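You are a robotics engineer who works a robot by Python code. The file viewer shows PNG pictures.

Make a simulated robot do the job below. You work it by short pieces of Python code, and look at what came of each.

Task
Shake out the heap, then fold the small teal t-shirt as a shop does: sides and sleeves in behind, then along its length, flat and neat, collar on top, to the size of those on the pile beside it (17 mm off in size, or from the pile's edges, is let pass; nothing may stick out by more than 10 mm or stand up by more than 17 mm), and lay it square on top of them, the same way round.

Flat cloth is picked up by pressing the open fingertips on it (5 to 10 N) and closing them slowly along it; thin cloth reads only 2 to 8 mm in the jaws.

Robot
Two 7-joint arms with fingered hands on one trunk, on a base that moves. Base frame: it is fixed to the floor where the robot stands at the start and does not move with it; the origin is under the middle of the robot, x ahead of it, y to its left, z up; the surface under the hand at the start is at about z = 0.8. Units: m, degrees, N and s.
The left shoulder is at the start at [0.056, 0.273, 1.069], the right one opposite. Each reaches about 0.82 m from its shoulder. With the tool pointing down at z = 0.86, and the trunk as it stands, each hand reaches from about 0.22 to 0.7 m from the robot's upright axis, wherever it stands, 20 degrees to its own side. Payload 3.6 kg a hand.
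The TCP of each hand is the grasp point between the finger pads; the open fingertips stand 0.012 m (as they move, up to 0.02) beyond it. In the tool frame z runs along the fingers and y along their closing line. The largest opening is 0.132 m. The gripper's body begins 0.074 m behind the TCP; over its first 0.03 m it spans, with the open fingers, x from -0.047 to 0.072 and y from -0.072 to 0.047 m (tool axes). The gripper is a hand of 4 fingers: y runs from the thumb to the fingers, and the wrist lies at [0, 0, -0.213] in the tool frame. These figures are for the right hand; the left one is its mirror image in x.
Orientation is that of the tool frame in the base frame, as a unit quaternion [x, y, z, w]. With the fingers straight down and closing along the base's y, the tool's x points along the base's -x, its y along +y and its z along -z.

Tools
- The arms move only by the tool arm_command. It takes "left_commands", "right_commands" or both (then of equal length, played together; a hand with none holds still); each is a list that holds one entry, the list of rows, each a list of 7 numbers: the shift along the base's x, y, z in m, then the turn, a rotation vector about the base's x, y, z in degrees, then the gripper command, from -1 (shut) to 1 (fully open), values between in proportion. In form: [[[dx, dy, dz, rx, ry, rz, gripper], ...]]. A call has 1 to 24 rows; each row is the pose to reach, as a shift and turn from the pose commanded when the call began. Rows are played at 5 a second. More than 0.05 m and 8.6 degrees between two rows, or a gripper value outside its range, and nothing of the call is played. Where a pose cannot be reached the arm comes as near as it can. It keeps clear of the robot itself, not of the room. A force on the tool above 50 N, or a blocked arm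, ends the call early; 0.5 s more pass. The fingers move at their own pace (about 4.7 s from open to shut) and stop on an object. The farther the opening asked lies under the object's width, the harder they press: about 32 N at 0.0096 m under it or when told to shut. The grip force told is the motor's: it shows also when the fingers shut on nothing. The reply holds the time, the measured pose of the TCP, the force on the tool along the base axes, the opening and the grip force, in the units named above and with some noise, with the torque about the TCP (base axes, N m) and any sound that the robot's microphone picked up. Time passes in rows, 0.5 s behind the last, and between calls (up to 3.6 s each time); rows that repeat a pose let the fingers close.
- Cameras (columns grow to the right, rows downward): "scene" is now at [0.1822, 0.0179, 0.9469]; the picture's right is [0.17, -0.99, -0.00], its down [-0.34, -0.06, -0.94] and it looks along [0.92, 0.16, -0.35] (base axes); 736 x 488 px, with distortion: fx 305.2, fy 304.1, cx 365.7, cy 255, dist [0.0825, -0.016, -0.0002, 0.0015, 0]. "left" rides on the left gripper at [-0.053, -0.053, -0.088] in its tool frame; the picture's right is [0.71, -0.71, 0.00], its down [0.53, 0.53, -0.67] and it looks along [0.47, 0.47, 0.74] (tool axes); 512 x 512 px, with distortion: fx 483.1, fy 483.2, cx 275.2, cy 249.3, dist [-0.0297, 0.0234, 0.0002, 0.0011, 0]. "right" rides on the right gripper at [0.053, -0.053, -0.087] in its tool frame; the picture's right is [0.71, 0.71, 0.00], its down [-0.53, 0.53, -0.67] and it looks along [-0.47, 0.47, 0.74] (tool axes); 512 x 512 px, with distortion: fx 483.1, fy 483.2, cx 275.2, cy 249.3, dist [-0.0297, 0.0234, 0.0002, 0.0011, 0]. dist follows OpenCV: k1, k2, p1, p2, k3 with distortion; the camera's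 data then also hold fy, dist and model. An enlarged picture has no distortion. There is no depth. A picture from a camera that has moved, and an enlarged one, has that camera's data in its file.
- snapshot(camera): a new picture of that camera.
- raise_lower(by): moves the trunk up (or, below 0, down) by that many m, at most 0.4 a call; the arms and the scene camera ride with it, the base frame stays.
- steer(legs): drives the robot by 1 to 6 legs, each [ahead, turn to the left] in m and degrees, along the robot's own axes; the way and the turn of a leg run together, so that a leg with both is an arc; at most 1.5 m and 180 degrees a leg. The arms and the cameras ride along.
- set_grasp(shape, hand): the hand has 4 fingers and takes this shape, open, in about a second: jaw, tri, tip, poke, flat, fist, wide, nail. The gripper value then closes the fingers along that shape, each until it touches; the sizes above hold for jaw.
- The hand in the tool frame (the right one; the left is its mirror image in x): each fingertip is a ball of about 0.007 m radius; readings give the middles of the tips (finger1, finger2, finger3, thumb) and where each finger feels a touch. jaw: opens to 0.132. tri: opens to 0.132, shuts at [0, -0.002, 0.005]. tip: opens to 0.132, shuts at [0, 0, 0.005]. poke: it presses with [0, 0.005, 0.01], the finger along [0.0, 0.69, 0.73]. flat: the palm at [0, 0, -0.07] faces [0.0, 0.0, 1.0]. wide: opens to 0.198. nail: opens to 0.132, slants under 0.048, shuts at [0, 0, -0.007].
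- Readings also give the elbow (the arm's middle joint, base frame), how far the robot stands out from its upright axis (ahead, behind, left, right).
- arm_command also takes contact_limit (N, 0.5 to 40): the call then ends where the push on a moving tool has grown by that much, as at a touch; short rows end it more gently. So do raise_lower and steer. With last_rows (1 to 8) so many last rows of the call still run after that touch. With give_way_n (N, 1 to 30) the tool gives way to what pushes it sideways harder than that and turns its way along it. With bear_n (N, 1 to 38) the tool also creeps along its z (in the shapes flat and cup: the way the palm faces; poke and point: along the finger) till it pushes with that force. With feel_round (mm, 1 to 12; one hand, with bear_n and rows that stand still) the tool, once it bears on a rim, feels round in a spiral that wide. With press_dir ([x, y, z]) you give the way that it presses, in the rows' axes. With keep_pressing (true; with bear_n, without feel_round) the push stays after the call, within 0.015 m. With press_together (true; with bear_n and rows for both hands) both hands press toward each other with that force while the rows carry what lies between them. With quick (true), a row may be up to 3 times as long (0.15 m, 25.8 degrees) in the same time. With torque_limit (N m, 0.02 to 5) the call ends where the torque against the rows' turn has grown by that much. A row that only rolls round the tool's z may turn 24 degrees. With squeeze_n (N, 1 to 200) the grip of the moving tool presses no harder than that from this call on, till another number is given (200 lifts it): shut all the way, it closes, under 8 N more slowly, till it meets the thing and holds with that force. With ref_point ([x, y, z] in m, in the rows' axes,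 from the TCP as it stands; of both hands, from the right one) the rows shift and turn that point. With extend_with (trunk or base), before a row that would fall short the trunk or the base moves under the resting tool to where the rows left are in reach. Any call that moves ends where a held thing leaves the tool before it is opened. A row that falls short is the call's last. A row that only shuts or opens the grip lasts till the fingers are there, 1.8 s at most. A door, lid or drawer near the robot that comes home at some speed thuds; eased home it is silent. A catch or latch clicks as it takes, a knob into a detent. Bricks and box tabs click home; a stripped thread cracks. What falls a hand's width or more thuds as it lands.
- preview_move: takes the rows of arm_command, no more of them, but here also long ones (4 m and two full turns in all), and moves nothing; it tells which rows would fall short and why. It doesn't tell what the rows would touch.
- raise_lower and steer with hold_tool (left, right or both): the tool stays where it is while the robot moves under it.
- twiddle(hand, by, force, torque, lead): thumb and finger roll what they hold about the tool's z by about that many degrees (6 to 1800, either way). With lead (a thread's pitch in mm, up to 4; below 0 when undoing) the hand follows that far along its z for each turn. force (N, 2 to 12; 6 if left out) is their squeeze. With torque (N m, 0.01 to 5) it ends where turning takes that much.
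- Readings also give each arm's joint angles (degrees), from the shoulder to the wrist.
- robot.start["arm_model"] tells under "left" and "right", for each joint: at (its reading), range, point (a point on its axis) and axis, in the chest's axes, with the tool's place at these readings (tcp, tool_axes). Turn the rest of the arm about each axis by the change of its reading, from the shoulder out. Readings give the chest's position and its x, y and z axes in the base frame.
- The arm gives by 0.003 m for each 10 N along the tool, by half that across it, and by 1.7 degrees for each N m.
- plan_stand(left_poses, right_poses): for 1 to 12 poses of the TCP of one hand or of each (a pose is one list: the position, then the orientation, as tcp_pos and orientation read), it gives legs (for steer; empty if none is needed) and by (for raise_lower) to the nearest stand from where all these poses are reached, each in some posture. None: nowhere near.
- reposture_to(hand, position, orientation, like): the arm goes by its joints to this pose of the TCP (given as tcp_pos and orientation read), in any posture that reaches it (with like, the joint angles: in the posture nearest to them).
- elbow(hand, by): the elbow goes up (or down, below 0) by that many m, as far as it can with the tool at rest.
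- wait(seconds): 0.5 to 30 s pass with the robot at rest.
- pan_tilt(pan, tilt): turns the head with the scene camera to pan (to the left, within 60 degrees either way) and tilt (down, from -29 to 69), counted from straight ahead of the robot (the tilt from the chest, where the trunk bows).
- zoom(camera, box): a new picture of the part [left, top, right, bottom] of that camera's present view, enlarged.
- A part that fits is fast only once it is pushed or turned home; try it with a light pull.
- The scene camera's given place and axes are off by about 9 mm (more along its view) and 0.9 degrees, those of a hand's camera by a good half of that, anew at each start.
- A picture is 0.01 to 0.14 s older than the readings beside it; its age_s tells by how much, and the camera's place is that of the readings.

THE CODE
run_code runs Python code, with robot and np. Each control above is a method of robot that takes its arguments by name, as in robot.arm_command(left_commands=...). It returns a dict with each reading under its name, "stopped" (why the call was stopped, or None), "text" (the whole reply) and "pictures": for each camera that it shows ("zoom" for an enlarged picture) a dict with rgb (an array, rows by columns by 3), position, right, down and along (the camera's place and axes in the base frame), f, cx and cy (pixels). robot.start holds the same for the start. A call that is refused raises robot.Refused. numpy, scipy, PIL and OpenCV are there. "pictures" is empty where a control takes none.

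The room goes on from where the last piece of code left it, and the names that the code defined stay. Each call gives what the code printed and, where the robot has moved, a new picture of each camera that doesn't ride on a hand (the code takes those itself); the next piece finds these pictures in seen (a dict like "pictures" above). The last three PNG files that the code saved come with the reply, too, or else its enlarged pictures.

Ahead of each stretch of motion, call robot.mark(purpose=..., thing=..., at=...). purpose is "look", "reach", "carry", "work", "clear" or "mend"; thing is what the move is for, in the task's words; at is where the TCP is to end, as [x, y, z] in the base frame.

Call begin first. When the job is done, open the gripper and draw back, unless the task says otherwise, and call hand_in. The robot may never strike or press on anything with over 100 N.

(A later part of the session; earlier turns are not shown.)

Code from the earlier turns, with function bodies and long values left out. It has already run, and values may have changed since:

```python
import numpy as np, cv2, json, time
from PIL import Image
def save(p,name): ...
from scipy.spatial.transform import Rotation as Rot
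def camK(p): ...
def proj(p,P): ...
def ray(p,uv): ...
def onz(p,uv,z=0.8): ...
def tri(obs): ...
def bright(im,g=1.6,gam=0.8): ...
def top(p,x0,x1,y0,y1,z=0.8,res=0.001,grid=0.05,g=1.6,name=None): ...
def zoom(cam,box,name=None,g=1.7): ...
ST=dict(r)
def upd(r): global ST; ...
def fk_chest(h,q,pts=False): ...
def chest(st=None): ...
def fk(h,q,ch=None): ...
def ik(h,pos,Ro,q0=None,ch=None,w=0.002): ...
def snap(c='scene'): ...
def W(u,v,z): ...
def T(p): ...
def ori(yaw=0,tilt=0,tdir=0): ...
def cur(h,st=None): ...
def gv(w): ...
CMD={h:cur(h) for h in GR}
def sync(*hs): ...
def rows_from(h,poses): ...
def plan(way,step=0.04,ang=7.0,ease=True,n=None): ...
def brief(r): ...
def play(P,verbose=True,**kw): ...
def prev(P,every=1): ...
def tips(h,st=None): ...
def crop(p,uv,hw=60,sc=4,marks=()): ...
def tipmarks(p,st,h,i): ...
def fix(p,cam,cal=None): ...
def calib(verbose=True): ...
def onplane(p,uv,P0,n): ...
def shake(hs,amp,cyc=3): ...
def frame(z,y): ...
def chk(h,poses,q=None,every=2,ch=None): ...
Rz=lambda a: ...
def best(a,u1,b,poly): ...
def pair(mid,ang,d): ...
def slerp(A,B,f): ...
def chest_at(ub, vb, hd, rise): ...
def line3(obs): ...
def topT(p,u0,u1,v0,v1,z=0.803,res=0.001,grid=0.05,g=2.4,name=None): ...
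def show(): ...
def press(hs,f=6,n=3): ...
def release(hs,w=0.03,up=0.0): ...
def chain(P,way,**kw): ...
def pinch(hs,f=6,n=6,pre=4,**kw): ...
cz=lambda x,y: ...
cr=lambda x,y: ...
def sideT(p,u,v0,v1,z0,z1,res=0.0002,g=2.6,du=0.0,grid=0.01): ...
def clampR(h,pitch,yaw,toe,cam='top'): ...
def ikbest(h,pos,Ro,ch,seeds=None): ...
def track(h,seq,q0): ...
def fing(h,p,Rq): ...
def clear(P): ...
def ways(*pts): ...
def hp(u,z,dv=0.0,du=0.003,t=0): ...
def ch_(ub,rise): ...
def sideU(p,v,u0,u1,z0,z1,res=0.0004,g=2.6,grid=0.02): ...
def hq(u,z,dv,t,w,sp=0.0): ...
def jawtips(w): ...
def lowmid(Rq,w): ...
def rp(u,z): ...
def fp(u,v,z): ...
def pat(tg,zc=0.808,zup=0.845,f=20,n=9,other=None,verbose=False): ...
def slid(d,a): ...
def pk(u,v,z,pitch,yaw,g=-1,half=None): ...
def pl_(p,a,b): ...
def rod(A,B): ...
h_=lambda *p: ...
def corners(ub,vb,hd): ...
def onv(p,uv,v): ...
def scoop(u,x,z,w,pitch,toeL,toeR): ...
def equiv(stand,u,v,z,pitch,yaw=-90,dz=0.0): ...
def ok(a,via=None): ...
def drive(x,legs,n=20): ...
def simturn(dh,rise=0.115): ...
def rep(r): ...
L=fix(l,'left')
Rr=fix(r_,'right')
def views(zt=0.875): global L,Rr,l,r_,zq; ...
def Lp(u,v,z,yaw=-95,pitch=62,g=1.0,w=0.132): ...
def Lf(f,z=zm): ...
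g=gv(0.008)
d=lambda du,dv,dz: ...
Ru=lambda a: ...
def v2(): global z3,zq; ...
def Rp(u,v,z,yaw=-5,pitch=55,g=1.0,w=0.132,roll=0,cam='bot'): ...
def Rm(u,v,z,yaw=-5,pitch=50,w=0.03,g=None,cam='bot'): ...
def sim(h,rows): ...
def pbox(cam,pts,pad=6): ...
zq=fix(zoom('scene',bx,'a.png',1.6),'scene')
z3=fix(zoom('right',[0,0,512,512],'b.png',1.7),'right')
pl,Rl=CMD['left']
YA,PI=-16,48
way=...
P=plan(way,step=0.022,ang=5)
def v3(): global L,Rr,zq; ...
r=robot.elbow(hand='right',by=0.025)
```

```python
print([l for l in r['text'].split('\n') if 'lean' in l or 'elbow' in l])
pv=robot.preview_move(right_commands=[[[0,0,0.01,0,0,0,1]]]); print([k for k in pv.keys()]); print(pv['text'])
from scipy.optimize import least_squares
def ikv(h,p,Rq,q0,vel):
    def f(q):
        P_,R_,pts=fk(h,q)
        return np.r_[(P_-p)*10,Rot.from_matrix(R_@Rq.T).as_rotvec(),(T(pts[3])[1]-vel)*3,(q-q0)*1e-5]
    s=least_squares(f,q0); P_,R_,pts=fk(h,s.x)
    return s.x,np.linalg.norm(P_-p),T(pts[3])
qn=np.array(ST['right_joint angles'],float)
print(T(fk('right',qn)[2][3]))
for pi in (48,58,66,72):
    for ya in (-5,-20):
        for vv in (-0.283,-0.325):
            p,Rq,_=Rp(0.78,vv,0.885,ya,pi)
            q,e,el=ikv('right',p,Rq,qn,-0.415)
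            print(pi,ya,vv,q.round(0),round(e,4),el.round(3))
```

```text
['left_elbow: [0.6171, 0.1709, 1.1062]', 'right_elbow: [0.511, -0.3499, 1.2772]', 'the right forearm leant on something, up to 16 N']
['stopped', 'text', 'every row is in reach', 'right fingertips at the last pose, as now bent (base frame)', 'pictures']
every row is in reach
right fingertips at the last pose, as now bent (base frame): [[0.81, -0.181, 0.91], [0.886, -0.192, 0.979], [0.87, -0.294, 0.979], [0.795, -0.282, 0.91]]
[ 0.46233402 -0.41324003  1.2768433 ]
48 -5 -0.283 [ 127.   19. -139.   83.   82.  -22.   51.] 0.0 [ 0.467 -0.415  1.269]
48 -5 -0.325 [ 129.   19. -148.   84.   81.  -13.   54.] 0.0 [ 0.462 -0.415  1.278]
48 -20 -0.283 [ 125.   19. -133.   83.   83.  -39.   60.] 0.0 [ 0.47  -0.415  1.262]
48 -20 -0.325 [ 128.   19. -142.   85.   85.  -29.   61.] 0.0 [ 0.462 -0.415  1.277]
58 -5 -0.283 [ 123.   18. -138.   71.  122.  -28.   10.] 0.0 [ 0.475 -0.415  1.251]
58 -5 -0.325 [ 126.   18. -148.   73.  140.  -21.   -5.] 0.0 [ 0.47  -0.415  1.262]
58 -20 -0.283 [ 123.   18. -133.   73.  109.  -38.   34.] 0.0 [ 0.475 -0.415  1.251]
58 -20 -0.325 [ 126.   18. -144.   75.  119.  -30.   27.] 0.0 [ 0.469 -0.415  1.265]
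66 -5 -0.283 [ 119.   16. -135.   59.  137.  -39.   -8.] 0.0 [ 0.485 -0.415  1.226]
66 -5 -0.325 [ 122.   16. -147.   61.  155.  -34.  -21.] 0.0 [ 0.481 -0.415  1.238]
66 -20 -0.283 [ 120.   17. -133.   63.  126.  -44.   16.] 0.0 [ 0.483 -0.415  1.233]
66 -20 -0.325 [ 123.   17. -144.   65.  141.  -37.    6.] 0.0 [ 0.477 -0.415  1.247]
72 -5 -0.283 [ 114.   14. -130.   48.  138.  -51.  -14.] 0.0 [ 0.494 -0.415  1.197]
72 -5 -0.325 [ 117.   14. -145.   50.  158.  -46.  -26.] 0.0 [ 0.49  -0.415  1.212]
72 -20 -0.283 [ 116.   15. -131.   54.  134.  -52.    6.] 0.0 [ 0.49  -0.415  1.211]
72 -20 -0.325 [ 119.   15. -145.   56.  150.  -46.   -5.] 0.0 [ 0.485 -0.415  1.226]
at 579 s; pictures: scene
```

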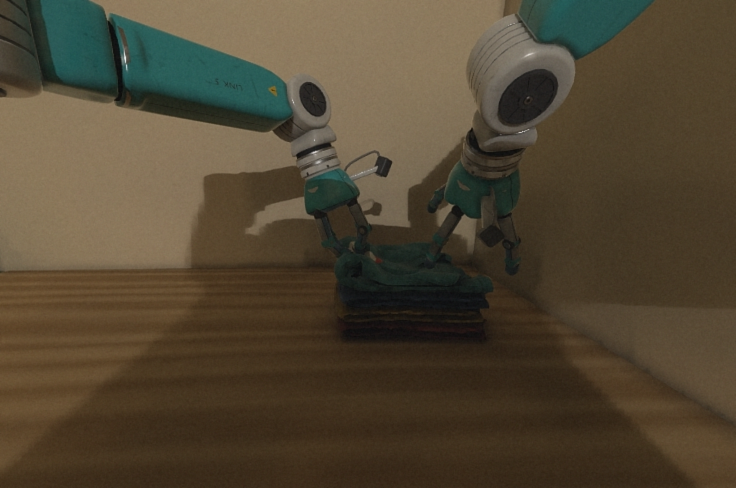

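```python
for pi in (48,58):
    for ya in (-40,-50,-60,-70):
        for vv in (-0.283,-0.325):
            p,Rq,_=Rp(0.78,vv,0.885,ya,pi)
            q,e,el=ikv('right',p,Rq,qn,-0.405)
            print(pi,ya,vv,q.round(0),round(e,4),el.round(3),'wrist',T(p-0.213*Rq[:,2]).round(3))
```

```text
48 -40 -0.283 [ 122.   16. -125.   78.   88.  -59.   69.] 0.0 [ 0.479 -0.405  1.243] wrist [ 0.664 -0.253  1.082]
48 -40 -0.325 [ 126.   17. -135.   82.   92.  -49.   69.] 0.0 [ 0.469 -0.405  1.264] wrist [ 0.664 -0.295  1.082]
48 -50 -0.283 [ 118.   15. -118.   74.   88.  -70.   74.] 0.0 [ 0.486 -0.405  1.224] wrist [ 0.671 -0.234  1.082]
48 -50 -0.325 [ 123.   16. -130.   78.   94.  -60.   73.] 0.0 [ 0.475 -0.405  1.251] wrist [ 0.671 -0.276  1.082]
48 -60 -0.283 [ 112.   13. -110.   68.   85.  -83.   77.] 0.0 [ 0.495 -0.405  1.195] wrist [ 0.682 -0.216  1.082]
48 -60 -0.325 [ 120.   15. -124.   73.   95.  -71.   77.] 0.0 [ 0.483 -0.405  1.232] wrist [ 0.682 -0.258  1.082]
48 -70 -0.283 [103.  11. -95.  61.  74. -98.  80.] 0.0 [ 0.503 -0.405  1.15 ] wrist [ 0.695 -0.2    1.082]
48 -70 -0.325 [ 115.   14. -117.   67.   94.  -82.   81.] 0.0 [ 0.491 -0.405  1.207] wrist [ 0.695 -0.242  1.082]
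58 -40 -0.283 [ 122.   16. -129.   72.  106.  -53.   54.] 0.0 [ 0.478 -0.405  1.244] wrist [ 0.692 -0.276  1.097]
58 -40 -0.325 [ 126.   16. -140.   75.  114.  -44.   50.] 0.0 [ 0.47  -0.405  1.262] wrist [ 0.692 -0.318  1.097]
58 -50 -0.283 [ 120.   15. -124.   69.  104.  -62.   62.] 0.0 [ 0.483 -0.405  1.233] wrist [ 0.694 -0.261  1.097]
58 -50 -0.325 [ 124.   16. -136.   73.  113.  -52.   59.] 0.0 [ 0.474 -0.405  1.254] wrist [ 0.694 -0.303  1.097]
58 -60 -0.283 [ 117.   15. -118.   66.  102.  -72.   70.] 0.0 [ 0.489 -0.405  1.216] wrist [ 0.699 -0.247  1.097]
58 -60 -0.325 [ 122.   16. -131.   70.  112.  -61.   67.] 0.0 [ 0.479 -0.405  1.244] wrist [ 0.699 -0.289  1.097]
58 -70 -0.283 [ 112.   13. -110.   61.   97.  -82.   77.] 0.0 [ 0.495 -0.405  1.194] wrist [ 0.707 -0.233  1.097]
58 -70 -0.325 [ 119.   15. -127.   66.  111.  -70.   74.] 0.0 [ 0.484 -0.405  1.229] wrist [ 0.707 -0.275  1.097]
at 579 s; pictures: none, as the robot has not moved
```

```python
def Rp(u,v,z,yaw=-5,pitch=55,g=1.0,w=0.132,roll=0,cam='bot'):
    Rq=clampR('right',pitch,yaw,0,cam)@Rot.from_euler('z',roll,degrees=True).as_matrix()
    return (W(u,v,z)-Rq@jawtips(w)[0],Rq,g)
p,Rq,_=Rp(0.78,-0.283,0.905,-55,48)
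print(np.round([T(p+Rq@t) for t in jawtips(0.132)],3))
qg,e,el=ikv('right',p,Rq,qn,-0.402); print(qg.round(1),e,el)
for f in np.linspace(0,1,6):
    P_,R_,pts=fk('right',qn+(qg-qn)*f)
    print(T(P_+R_@jawtips(0.132)[0]).round(3),T(P_+R_@jawtips(0.132)[3]).round(3),T(pts[3]).round(3))
```

```text
[[ 0.78  -0.283  0.905]
 [ 0.824 -0.346  0.974]
 [ 0.739 -0.405  0.974]
 [ 0.695 -0.342  0.905]]
[ 118.4   14.8 -115.5   71.6   89.8  -76.1   74.1] 2.4347565105147068e-08 [ 0.48492812 -0.40199976  1.22694563]
[ 0.779 -0.283  0.902] [ 0.751 -0.382  0.902] [ 0.462 -0.413  1.277]
[ 0.786 -0.28   0.902] [ 0.745 -0.374  0.901] [ 0.468 -0.411  1.267]
[ 0.79  -0.278  0.902] [ 0.736 -0.366  0.901] [ 0.473 -0.409  1.257]
[ 0.79  -0.278  0.903] [ 0.725 -0.358  0.901] [ 0.477 -0.406  1.247]
[ 0.787 -0.28   0.904] [ 0.711 -0.35   0.902] [ 0.481 -0.404  1.237]
[ 0.78  -0.283  0.905] [ 0.695 -0.342  0.905] [ 0.485 -0.402  1.227]
at 579 s; pictures: none, as the robot has not moved
```

```python
robot.mark(purpose='reach',thing='near shoulder of the teal t-shirt',at=[float(x) for x in p])
r=robot.reposture_to(hand='right',position=[float(x) for x in p],orientation=[float(x) for x in Rot.from_matrix(Rq).as_quat()],like=[float(x) for x in qg]); upd(r); rep(r)
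print([l for l in r['text'].split('\n') if 'lean' in l], r['stopped'])
CMD['right']=(p,Rq)
print(np.round([T(t) for t in tips('right')],4))
v3()
```

```text
base [np.float64(0.202), np.float64(-0.136), -13.8] L [ 0.8454 -0.1836  0.8995] R [ 0.7573 -0.341   0.9435] elbow [ 0.486 -0.407  1.225] [117.3, 15.5, -113.4, 71.9, 88.0, -77.8, 74.4] q4L 47.5 None []
[] None
[[ 0.78   -0.2839  0.9056]
 [ 0.8238 -0.346   0.9744]
 [ 0.7383 -0.4051  0.974 ]
 [ 0.6948 -0.3418  0.9056]]
at 581 s; pictures: scene, a.png, b.png
```

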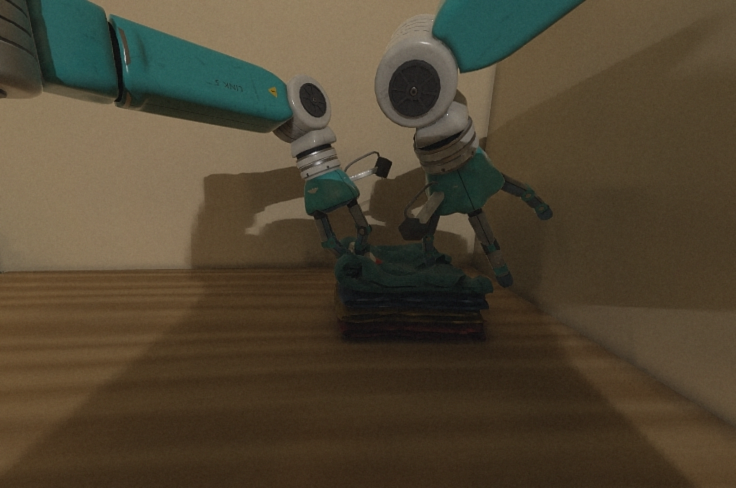

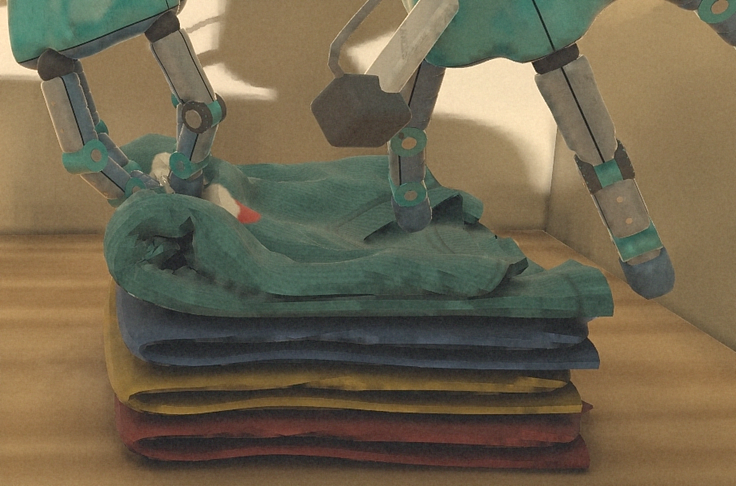

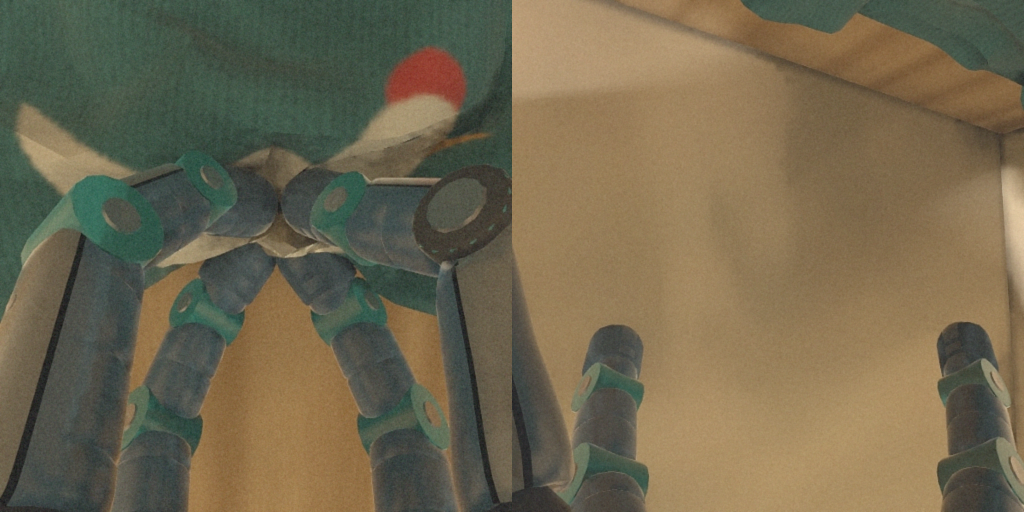

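```python
def elv(): return T(np.array(ST['right_elbow']))[1]
def rinfo(r):
    print('tip',T(tips('right')[0]).round(4),'F',r['right_contact_force'],'elbow v',round(elv(),3),'q',r['right_joint angles'],[l for l in r['text'].split('\n') if 'lean' in l],r['stopped'])
robot.mark(purpose='work',thing='teal t-shirt: smooth the near shoulder out to the hem',at=[float(x) for x in Rp(0.78,-0.325,0.882,-62,48)[0]])
r=play({'right':[Rp(0.78,-0.284,z,-55,48) for z in (0.897,0.890,0.886)]},verbose=False); rinfo(r)
if elv()>-0.425:
    p,Rq=CMD['right']
    r=play({'right':[(p,Rq,1.0)]*3},verbose=False,bear_n=2.5,press_dir=[0,0,-1]); rinfo(r)
if elv()>-0.425:
    z=T(tips('right')[0])[2]
    r=play({'right':[Rp(0.78,-0.284-0.005*k,z,-55-0.8*k,48) for k in (1,2,3,4)]},verbose=False,bear_n=2.5,press_dir=[0,0,-1]); rinfo(r)
v3()
```

```text
tip [ 0.7804 -0.285   0.886 ] F [-0.1, 0.1, 0.3] elbow v -0.406 q [115.4, 14.6, -114.1, 71.6, 86.6, -76.8, 75.7] [] None
tip [ 0.7802 -0.2847  0.8836] F [-0.1, 0.3, 0.3] elbow v -0.407 q [115.2, 14.6, -114.1, 71.6, 86.4, -76.6, 76.0] [] None
tip [ 0.7807 -0.3027  0.8806] F [-0.5, 0.5, 1.2] elbow v -0.417 q [114.5, 16.3, -114.6, 72.3, 86.4, -77.3, 77.2] [] None
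at 584 s; pictures: scene, a.png, b.png
```

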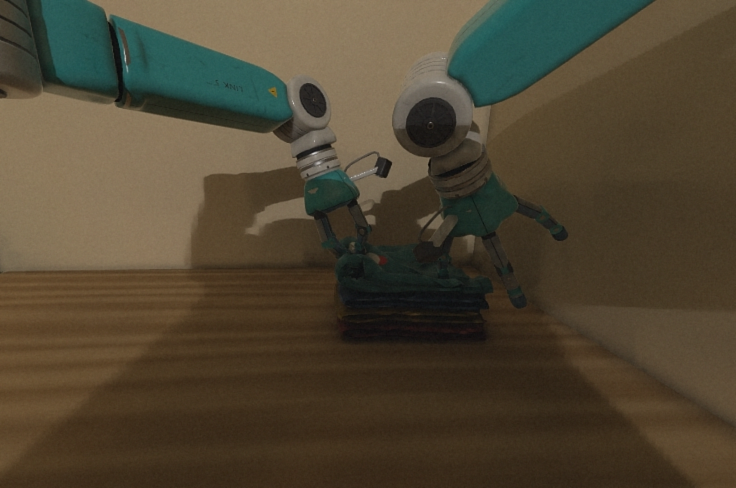

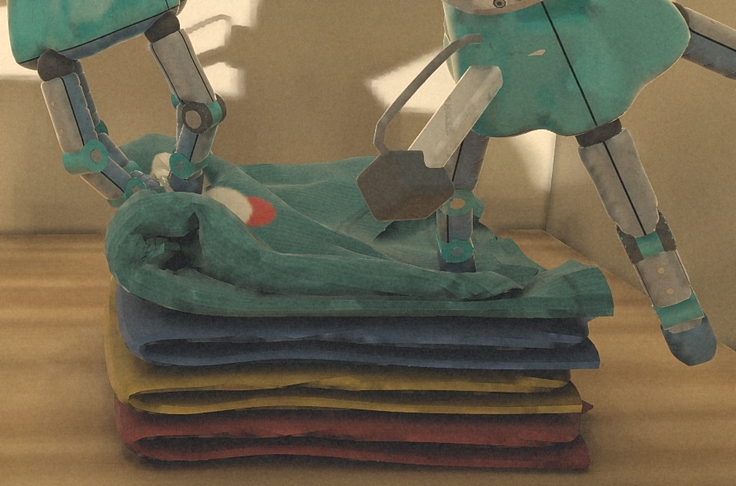

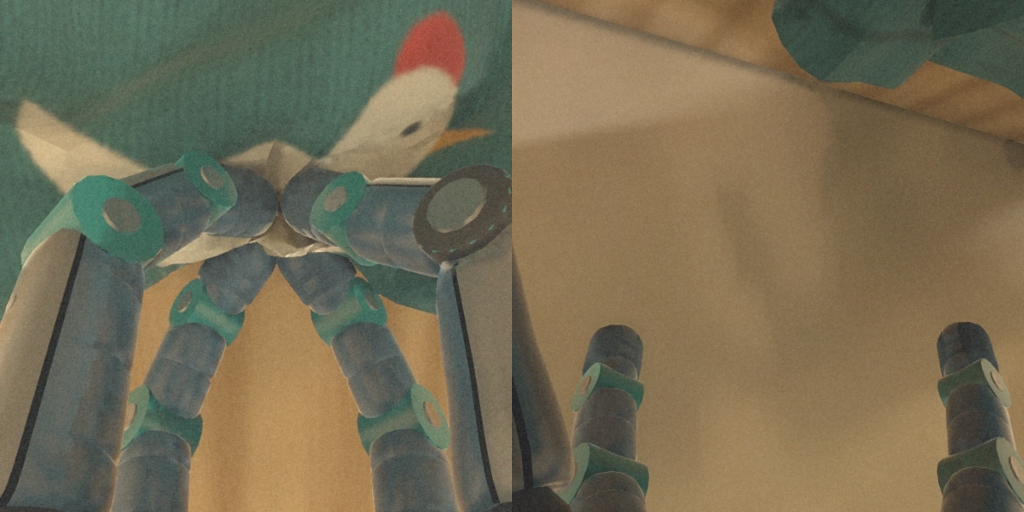

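```python
t0=T(tips('right')[0]); z=t0[2]
r=play({'right':[Rp(0.78,-0.304-0.004*k,z,-58.2-1.5*k,48) for k in (1,2,3,4)]},verbose=False,bear_n=2.5,press_dir=[0,0,-1]); rinfo(r)
v3()
```

```text
tip [ 0.781  -0.3188  0.8776] F [-0.4, 1.5, 2.9] elbow v -0.417 q [113.4, 15.8, -114.8, 69.9, 88.2, -80.7, 79.9] [] None
at 586 s; pictures: scene, a.png, b.png
```

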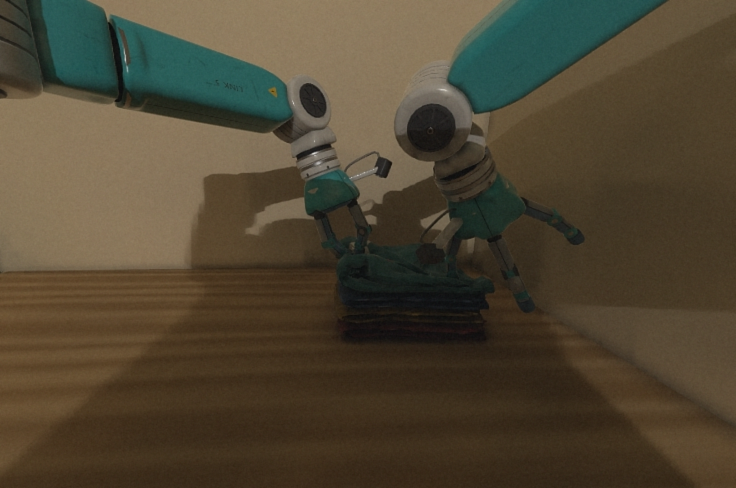

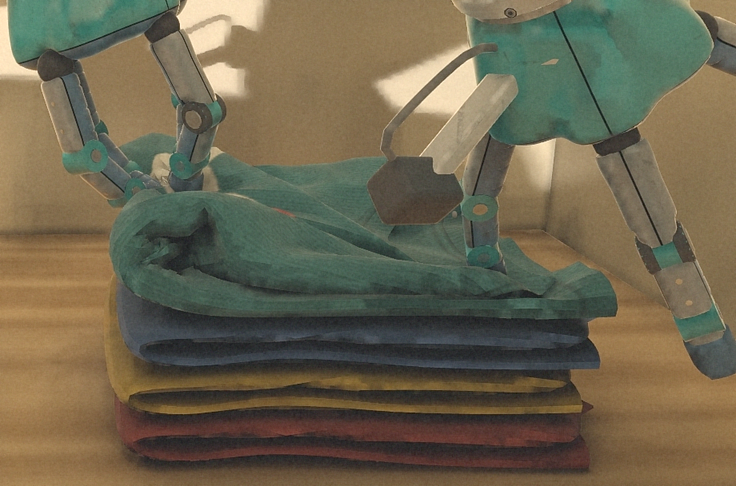

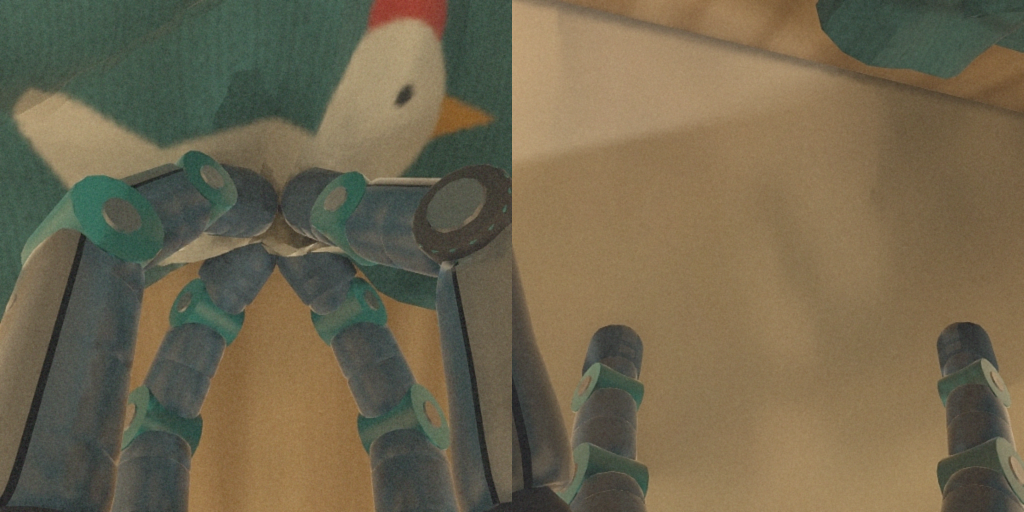

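```python
z1=fix(zoom('scene',[425,255,505,310],'a.png',1.9),'scene')
z4=fix(zoom('scene',[325,238,420,305],'b.png',1.9),'scene')
```

```text
at 586 s; pictures: a.png, b.png
```

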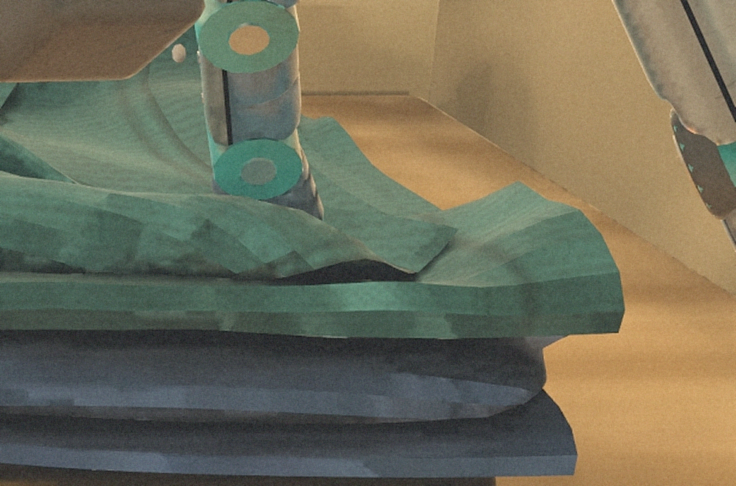

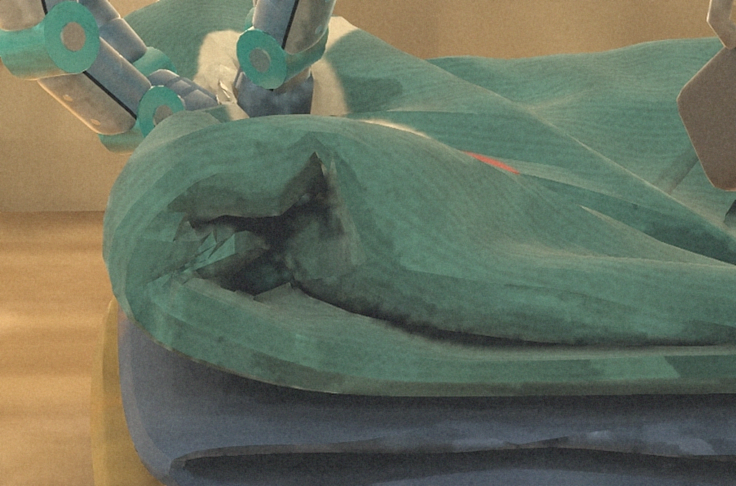

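```python
pl,Rl=CMD['left']
tl=T(pl); print(tl)
end=Lp(0.842,-0.150,0.925,-91,62)
robot.mark(purpose='clear',thing='fold of the teal t-shirt',at=[float(x) for x in end[0]])
rows=[]
n=21
ws=np.linspace(0.016,0.132,n+1)[1:]
from scipy.spatial.transform import Slerp
sl=Slerp([0,1],Rot.from_matrix([Rl,end[1]]))
for i,w in enumerate(ws):
    f=np.clip((i-2)/(n-3),0,1)
    fz=np.clip((i-2)/8,0,1)
    pp=pl+(end[0]-pl)*f
    pp[2]=pl[2]+(end[0][2]-pl[2])*fz
    if i<3: pp=pl+d(0,-0.001*(i+1),0)
    rows.append((pp,sl(f).as_matrix(),gv(w)))
r=play({'left':rows},squeeze_n=24)
print(np.round([T(t) for t in tips('left')],4)); print(elv())
v3()
topT(L,0.72,0.98,-0.36,-0.10,z=0.885,res=0.0005,grid=0.02,g=1.7,name='c.png');
```

```text
[ 0.84550103 -0.18191961  0.8992    ]
t=591.1 stopped=None
 left T=[ 0.8409 -0.193   0.9545] F=[-0.2, -0.2, 0.1] w=0.1319 gf=0.0 q=[89.4, 33.8, -68.4, 52.3, -72.7, 73.4, -87.8] elbowT=[0.64 0.11 1.12]
 right T=[ 0.7484 -0.3737  0.9167] F=[0.1, 0.9, 1.8] w=0.1319 gf=0.2 q=[113.5, 15.9, -114.8, 70.1, 88.2, -80.7, 80.0] elbowT=[ 0.49 -0.42  1.2 ]
 > left joints allow a turn about the tool's z of: [80.0, -270.0]
 chest [ 0.218 -0.134  1.095]
[[ 0.8916 -0.2419  0.9748]
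 [ 0.8932 -0.1507  0.9264]
 [ 0.7892 -0.149   0.9264]
 [ 0.7882 -0.24    0.9731]]
-0.4167504450228854
at 591 s; pictures: scene, a.png, b.png, c.png
```

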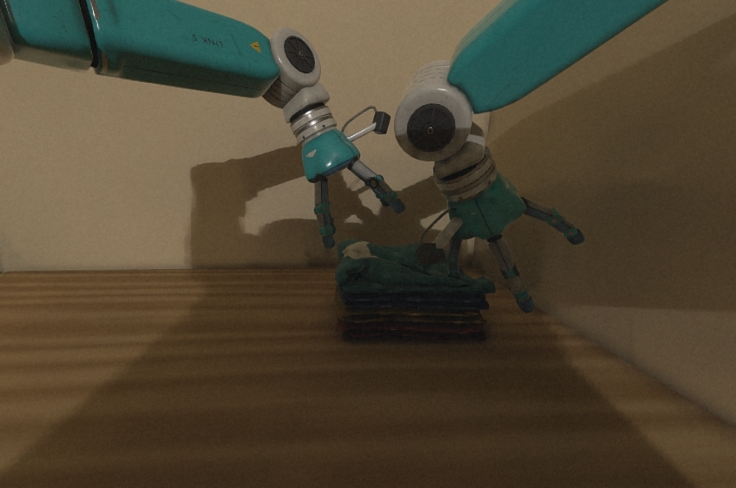

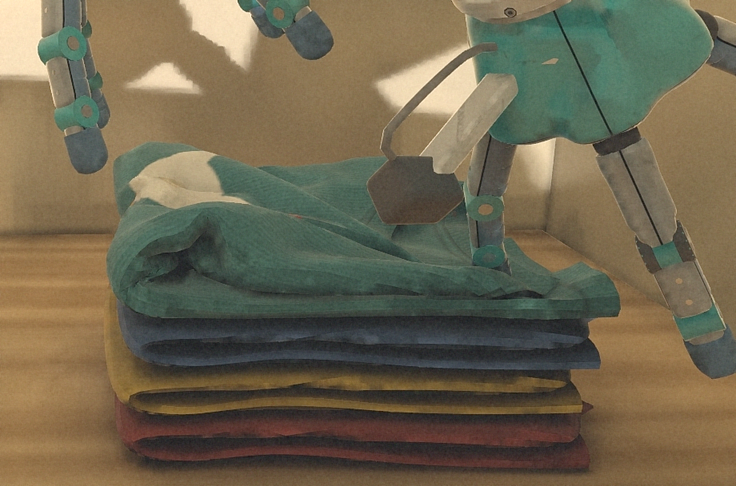

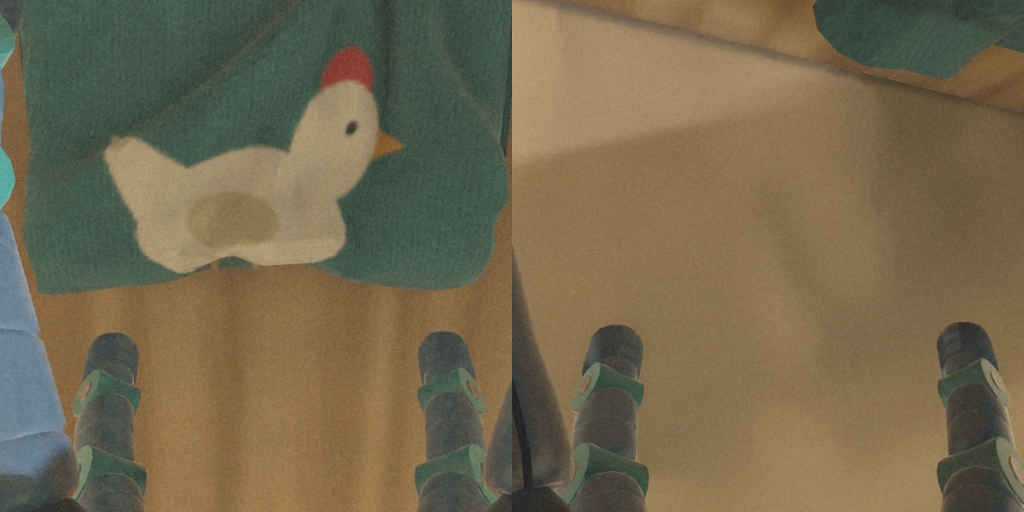

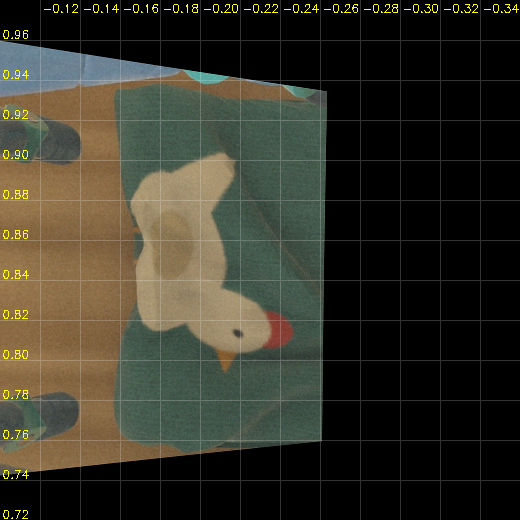

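```python
way={'left':[Lp(0.845,-0.153,0.912,-91),Lp(0.845,-0.162,0.899,-91),Lp(0.845,-0.171,0.888,-91),Lp(0.845,-0.176,0.881,-91)]}
robot.mark(purpose='work',thing='teal t-shirt: press its fold flat',at=[float(x) for x in way['left'][-1][0]])
P=plan(way,step=0.007,ang=2)
r=play(P)
print(np.round([T(t) for t in tips('left')],4)); print(elv())
v3()
topT(L,0.72,0.98,-0.36,-0.10,z=0.875,res=0.0005,grid=0.02,g=1.7,name='c.png');
```

```text
t=593.2 stopped=None
 left T=[ 0.8435 -0.219   0.9104] F=[-0.1, 0.5, 1.5] w=0.1319 gf=0.1 q=[87.4, 27.0, -69.5, 44.8, -74.0, 70.2, -90.8] elbowT=[0.63 0.08 1.1 ]
 right T=[ 0.7486 -0.3739  0.9163] F=[0.2, 1.0, 1.9] w=0.1319 gf=0.1 q=[113.5, 15.8, -114.9, 70.1, 88.2, -80.7, 80.0] elbowT=[ 0.49 -0.42  1.2 ]
 > left joints allow a turn about the tool's z of: [80.0, -270.0]
 chest [ 0.218 -0.134  1.095]
[[ 0.8942 -0.2678  0.9307]
 [ 0.8957 -0.1766  0.8823]
 [ 0.7918 -0.175   0.8823]
 [ 0.7908 -0.2659  0.929 ]]
-0.4167504450228854
at 595 s; pictures: scene, a.png, b.png, c.png
```

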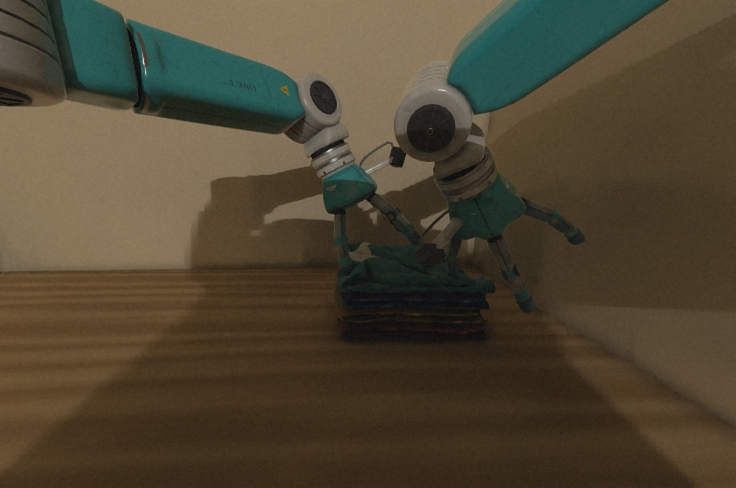

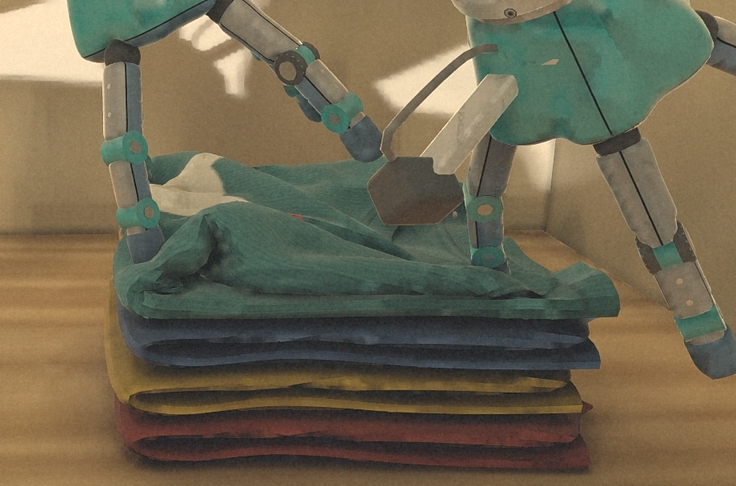

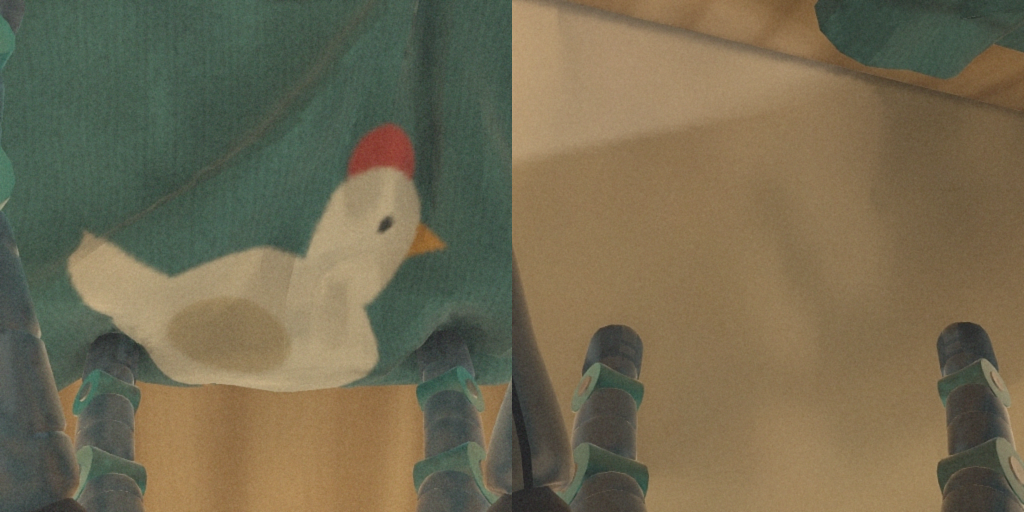

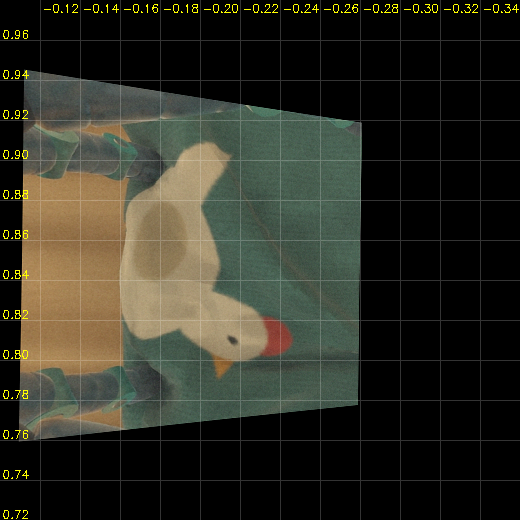

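```python
p,Rq=CMD['left']
r=play({'left':[(p,Rq,1.0)]*5},bear_n=10,press_dir=[0,0,-1],keep_pressing=True)
print(np.round([T(t) for t in tips('left')],4))
robot.mark(purpose='work',thing='teal t-shirt: smooth the near shoulder out to the hem',at=[float(x) for x in Rp(0.778,-0.34,0.878,-70,48)[0]])
t0=T(tips('right')[0]); z=t0[2]; print(t0)
r=play({'right':[Rp(0.78-0.0005*k,-0.320-0.004*k,z,-64.2-1.3*k,48) for k in (1,2,3,4,5)]},verbose=False,bear_n=2.5,press_dir=[0,0,-1]); rinfo(r); print(r['left_contact_force'])
v3()
z1=fix(zoom('scene',[425,255,505,310],'c.png',1.9),'scene')
```

```text
t=601.0 stopped=None
 left T=[ 0.8435 -0.2193  0.9047] F=[0.2, 0.4, 9.0] w=0.1317 gf=0.0 q=[87.0, 26.6, -69.6, 44.3, -74.2, 69.8, -91.3] elbowT=[0.63 0.07 1.1 ]
 right T=[ 0.7482 -0.3741  0.9164] F=[0.4, 0.7, 2.0] w=0.1319 gf=0.0 q=[113.4, 15.8, -114.9, 69.9, 88.2, -80.7, 80.0] elbowT=[ 0.49 -0.42  1.2 ]
 > left joints allow a turn about the tool's z of: [80.0, -270.0]
 chest [ 0.217 -0.134  1.096]
[[ 0.8939 -0.2683  0.925 ]
 [ 0.8957 -0.1772  0.8766]
 [ 0.792  -0.1751  0.8766]
 [ 0.7906 -0.2661  0.9233]]
[ 0.78007251 -0.32119096  0.87805667]
tip [ 0.7764 -0.3391  0.8776] F [0.7, 2.0, 2.7] elbow v -0.424 q [112.6, 16.9, -114.7, 69.1, 90.2, -83.3, 82.6] [] None
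[-0.6, -0.2, 9.4]
at 603 s; pictures: scene, a.png, b.png, c.png
```

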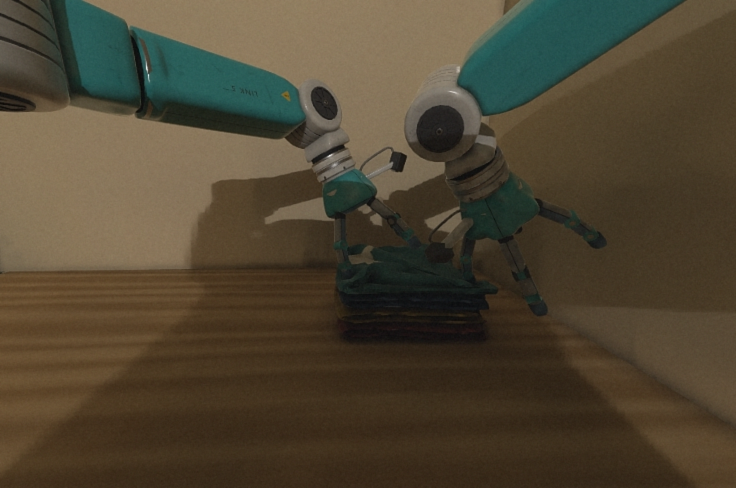

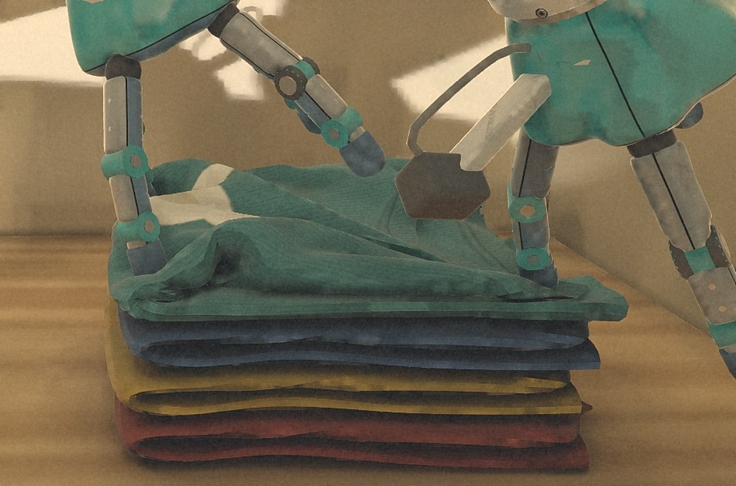

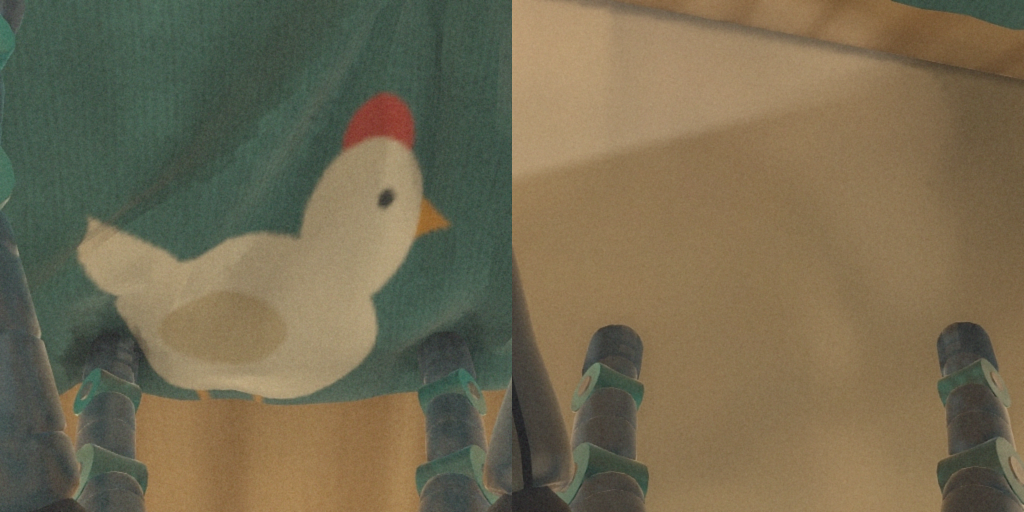

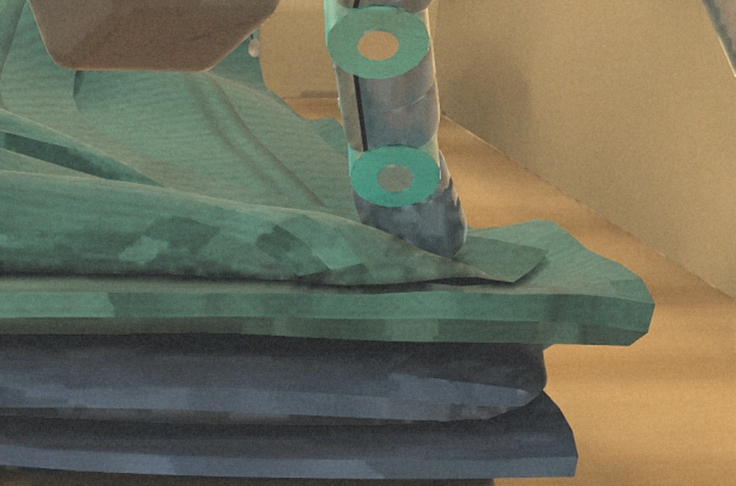

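```python
qn=np.array(ST['right_joint angles'],float)
pv_,Rv=W(0.665,-0.245,1.035),clampR('right',80,-22,0,'bot')
qg,e,el=ikv('right',pv_,Rv,np.array([133,20,-112,78,125,-63,10.]),-0.405); print(qg.round(1),e,el)
p1,R1,_=Rp(0.765,-0.330,0.905,-70,48)
q1,e,el=ikv('right',p1,R1,qn,-0.42); print(q1.round(1),e,el)
Lpts=np.array(list(tips('left'))+[L['position']])
for f in np.linspace(0,1,8):
    P_,R_,pts=fk('right',q1+(qg-q1)*f)
    tp=np.array([P_+R_@t for t in jawtips(0.132)]+[P_+R_@np.array([0.053,-0.053,-0.087]),P_+R_@np.array([0,0,-0.11])])
    D=np.linalg.norm(tp[:,None]-Lpts[None],axis=2)
    print(T(tp[0]).round(3),T(tp[1]).round(3),T(pts[3]).round(3),D.min(1).round(3))
```

```text
[ 138.9   23.7 -119.4   81.4  138.8  -62.4   23.9] 6.8656910716480834e-09 [ 0.4187     -0.40500007  1.33730255]
[ 116.8   17.8 -115.1   72.7   92.9  -84.1   83.3] 2.825059513933057e-09 [ 0.48423786 -0.42000002  1.2259221 ]
[ 0.765 -0.33   0.905] [ 0.791 -0.402  0.974] [ 0.484 -0.42   1.226] [0.071 0.145 0.203 0.159 0.107 0.142]
[ 0.748 -0.308  0.914] [ 0.788 -0.381  0.976] [ 0.478 -0.418  1.243] [0.061 0.127 0.196 0.161 0.13  0.155]
[ 0.73  -0.286  0.927] [ 0.783 -0.357  0.98 ] [ 0.47  -0.416  1.26 ] [0.064 0.108 0.187 0.166 0.154 0.165]
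[ 0.711 -0.264  0.941] [ 0.775 -0.332  0.986] [ 0.462 -0.414  1.277] [0.081 0.092 0.178 0.173 0.18  0.175]
[ 0.693 -0.241  0.959] [ 0.767 -0.304  0.994] [ 0.452 -0.412  1.293] [0.107 0.084 0.17  0.182 0.207 0.187]
[ 0.674 -0.22   0.978] [ 0.756 -0.275  1.006] [ 0.442 -0.409  1.308] [0.137 0.091 0.162 0.192 0.233 0.201]
[ 0.656 -0.198  0.999] [ 0.745 -0.246  1.021] [ 0.431 -0.407  1.323] [0.169 0.099 0.158 0.203 0.259 0.217]
[ 0.638 -0.178  1.021] [ 0.732 -0.217  1.039] [ 0.419 -0.405  1.337] [0.201 0.118 0.158 0.215 0.279 0.235]
at 603 s; pictures: none, as the robot has not moved
```

```python
robot.mark(purpose='clear',thing='near shoulder of the teal t-shirt',at=[float(x) for x in pv_])
r=play({'right':[Rp(0.776,-0.339,0.888,-70.5,48),Rp(0.772,-0.335,0.899,-70.5,48),Rp(0.765,-0.328,0.907,-70,48)]},verbose=False); rinfo(r)
r=robot.reposture_to(hand='right',position=[float(x) for x in pv_],orientation=[float(x) for x in Rot.from_matrix(Rv).as_quat()],like=[float(x) for x in qg]); upd(r); rep(r)
print([l for l in r['text'].split('\n') if 'lean' in l], r['stopped'], r['left_contact_force'])
CMD['right']=(pv_,Rv)
def v4():
    global zq,z3
    zq=fix(zoom('scene',[312,215,523,335],'a.png',1.7),'scene')
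    z3=fix(zoom('right',[30,0,512,420],'b.png',1.7),'right')
    topT(z3,0.70,1.0,-0.42,-0.10,z=0.875,res=0.0005,grid=0.02,g=1.7,name='c.png')
v4()
```

```text
tip [ 0.7641 -0.3299  0.9057] F [-0.2, -0.1, -0.2] elbow v -0.423 q [116.0, 18.2, -112.9, 72.8, 91.1, -86.2, 83.3] [] None
base [np.float64(0.202), np.float64(-0.136), -13.8] L [ 0.8432 -0.2194  0.9044] R [ 0.6655 -0.2452  1.035 ] elbow [ 0.426 -0.417  1.33 ] [136.2, 25.3, -114.6, 81.7, 133.1, -65.0, 27.3] q4L 44.1 None []
[] None [-0.4, 0.9, 9.5]
at 607 s; pictures: scene, a.png, b.png, c.png
```

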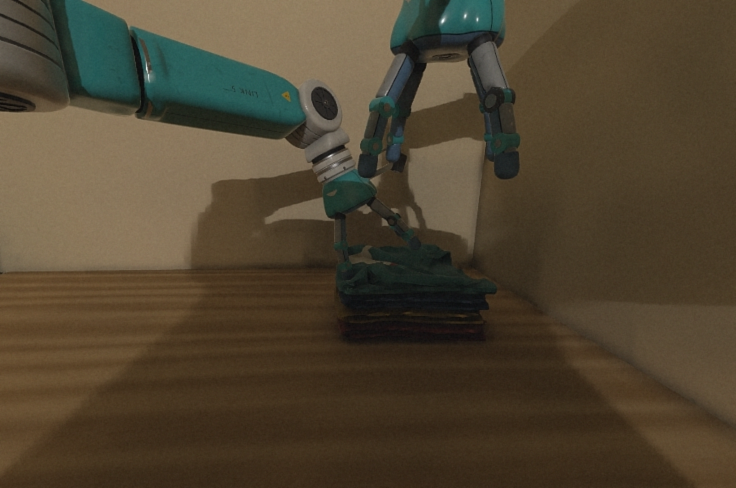

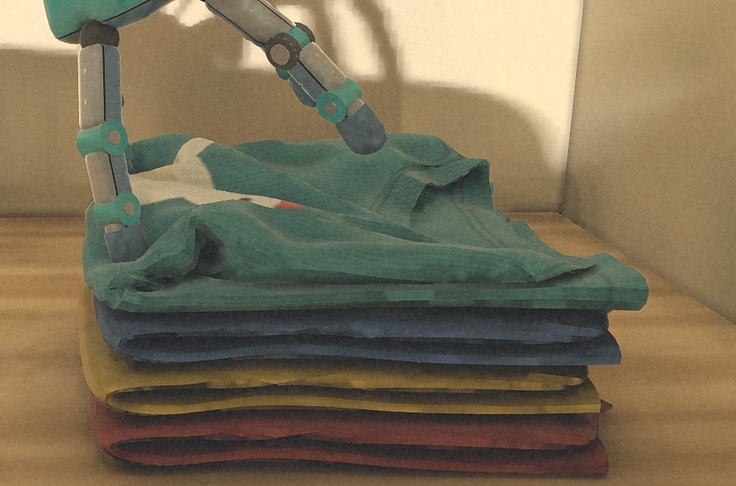

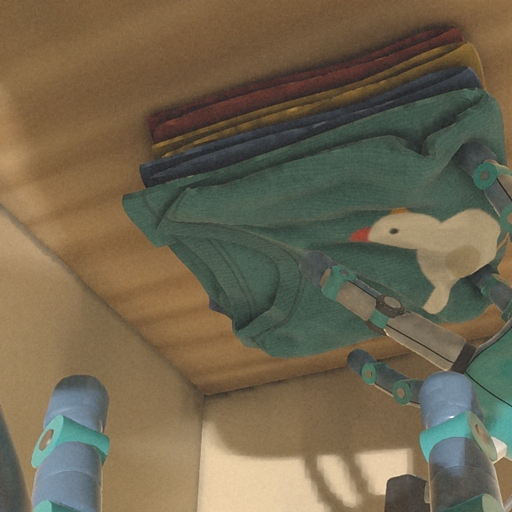

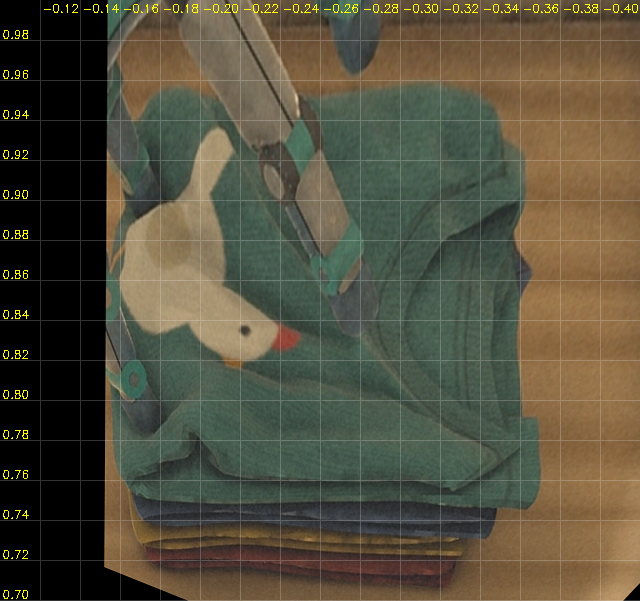

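```python
robot.mark(purpose='work',thing='teal t-shirt: press its fold flat',at=[float(x) for x in Lp(0.844,-0.183,0.877,-87.5)[0]])
p,Rq=CMD['left']
rows=[(p,Rq,1.0)]*2
for k in (1,2,3,4):
    t=Lp(0.8445,-0.176-0.002*k,0.877,-91+0.9*k); rows.append((np.r_[t[0][:2],p[2]],t[1],1.0))
r=play({'left':rows},bear_n=2.5,press_dir=[0,0,-1],verbose=False)
print(np.round([T(t) for t in tips('left')],4),r['left_contact_force'])
p,Rq=CMD['left']
r=play({'left':[(p,Rq,1.0)]*7},bear_n=20,press_dir=[0,0,-1],verbose=False)
print(np.round([T(t) for t in tips('left')],4),r['left_contact_force'])
v4()
L=fix(snap('left'),'left'); topT(L,0.72,0.98,-0.36,-0.10,z=0.872,res=0.0005,grid=0.02,g=1.7,name='b.png');
```

```text
[[ 0.9001 -0.2718  0.9266]
 [ 0.8969 -0.1798  0.8778]
 [ 0.7927 -0.1851  0.8771]
 [ 0.7968 -0.2762  0.925 ]] [-1.2, 2.1, 3.8]
[[ 0.9004 -0.272   0.9224]
 [ 0.8964 -0.1791  0.8742]
 [ 0.7927 -0.185   0.8742]
 [ 0.7971 -0.2766  0.921 ]] [0.0, 1.6, 19.3]
at 613 s; pictures: scene, a.png, c.png, b.png
```

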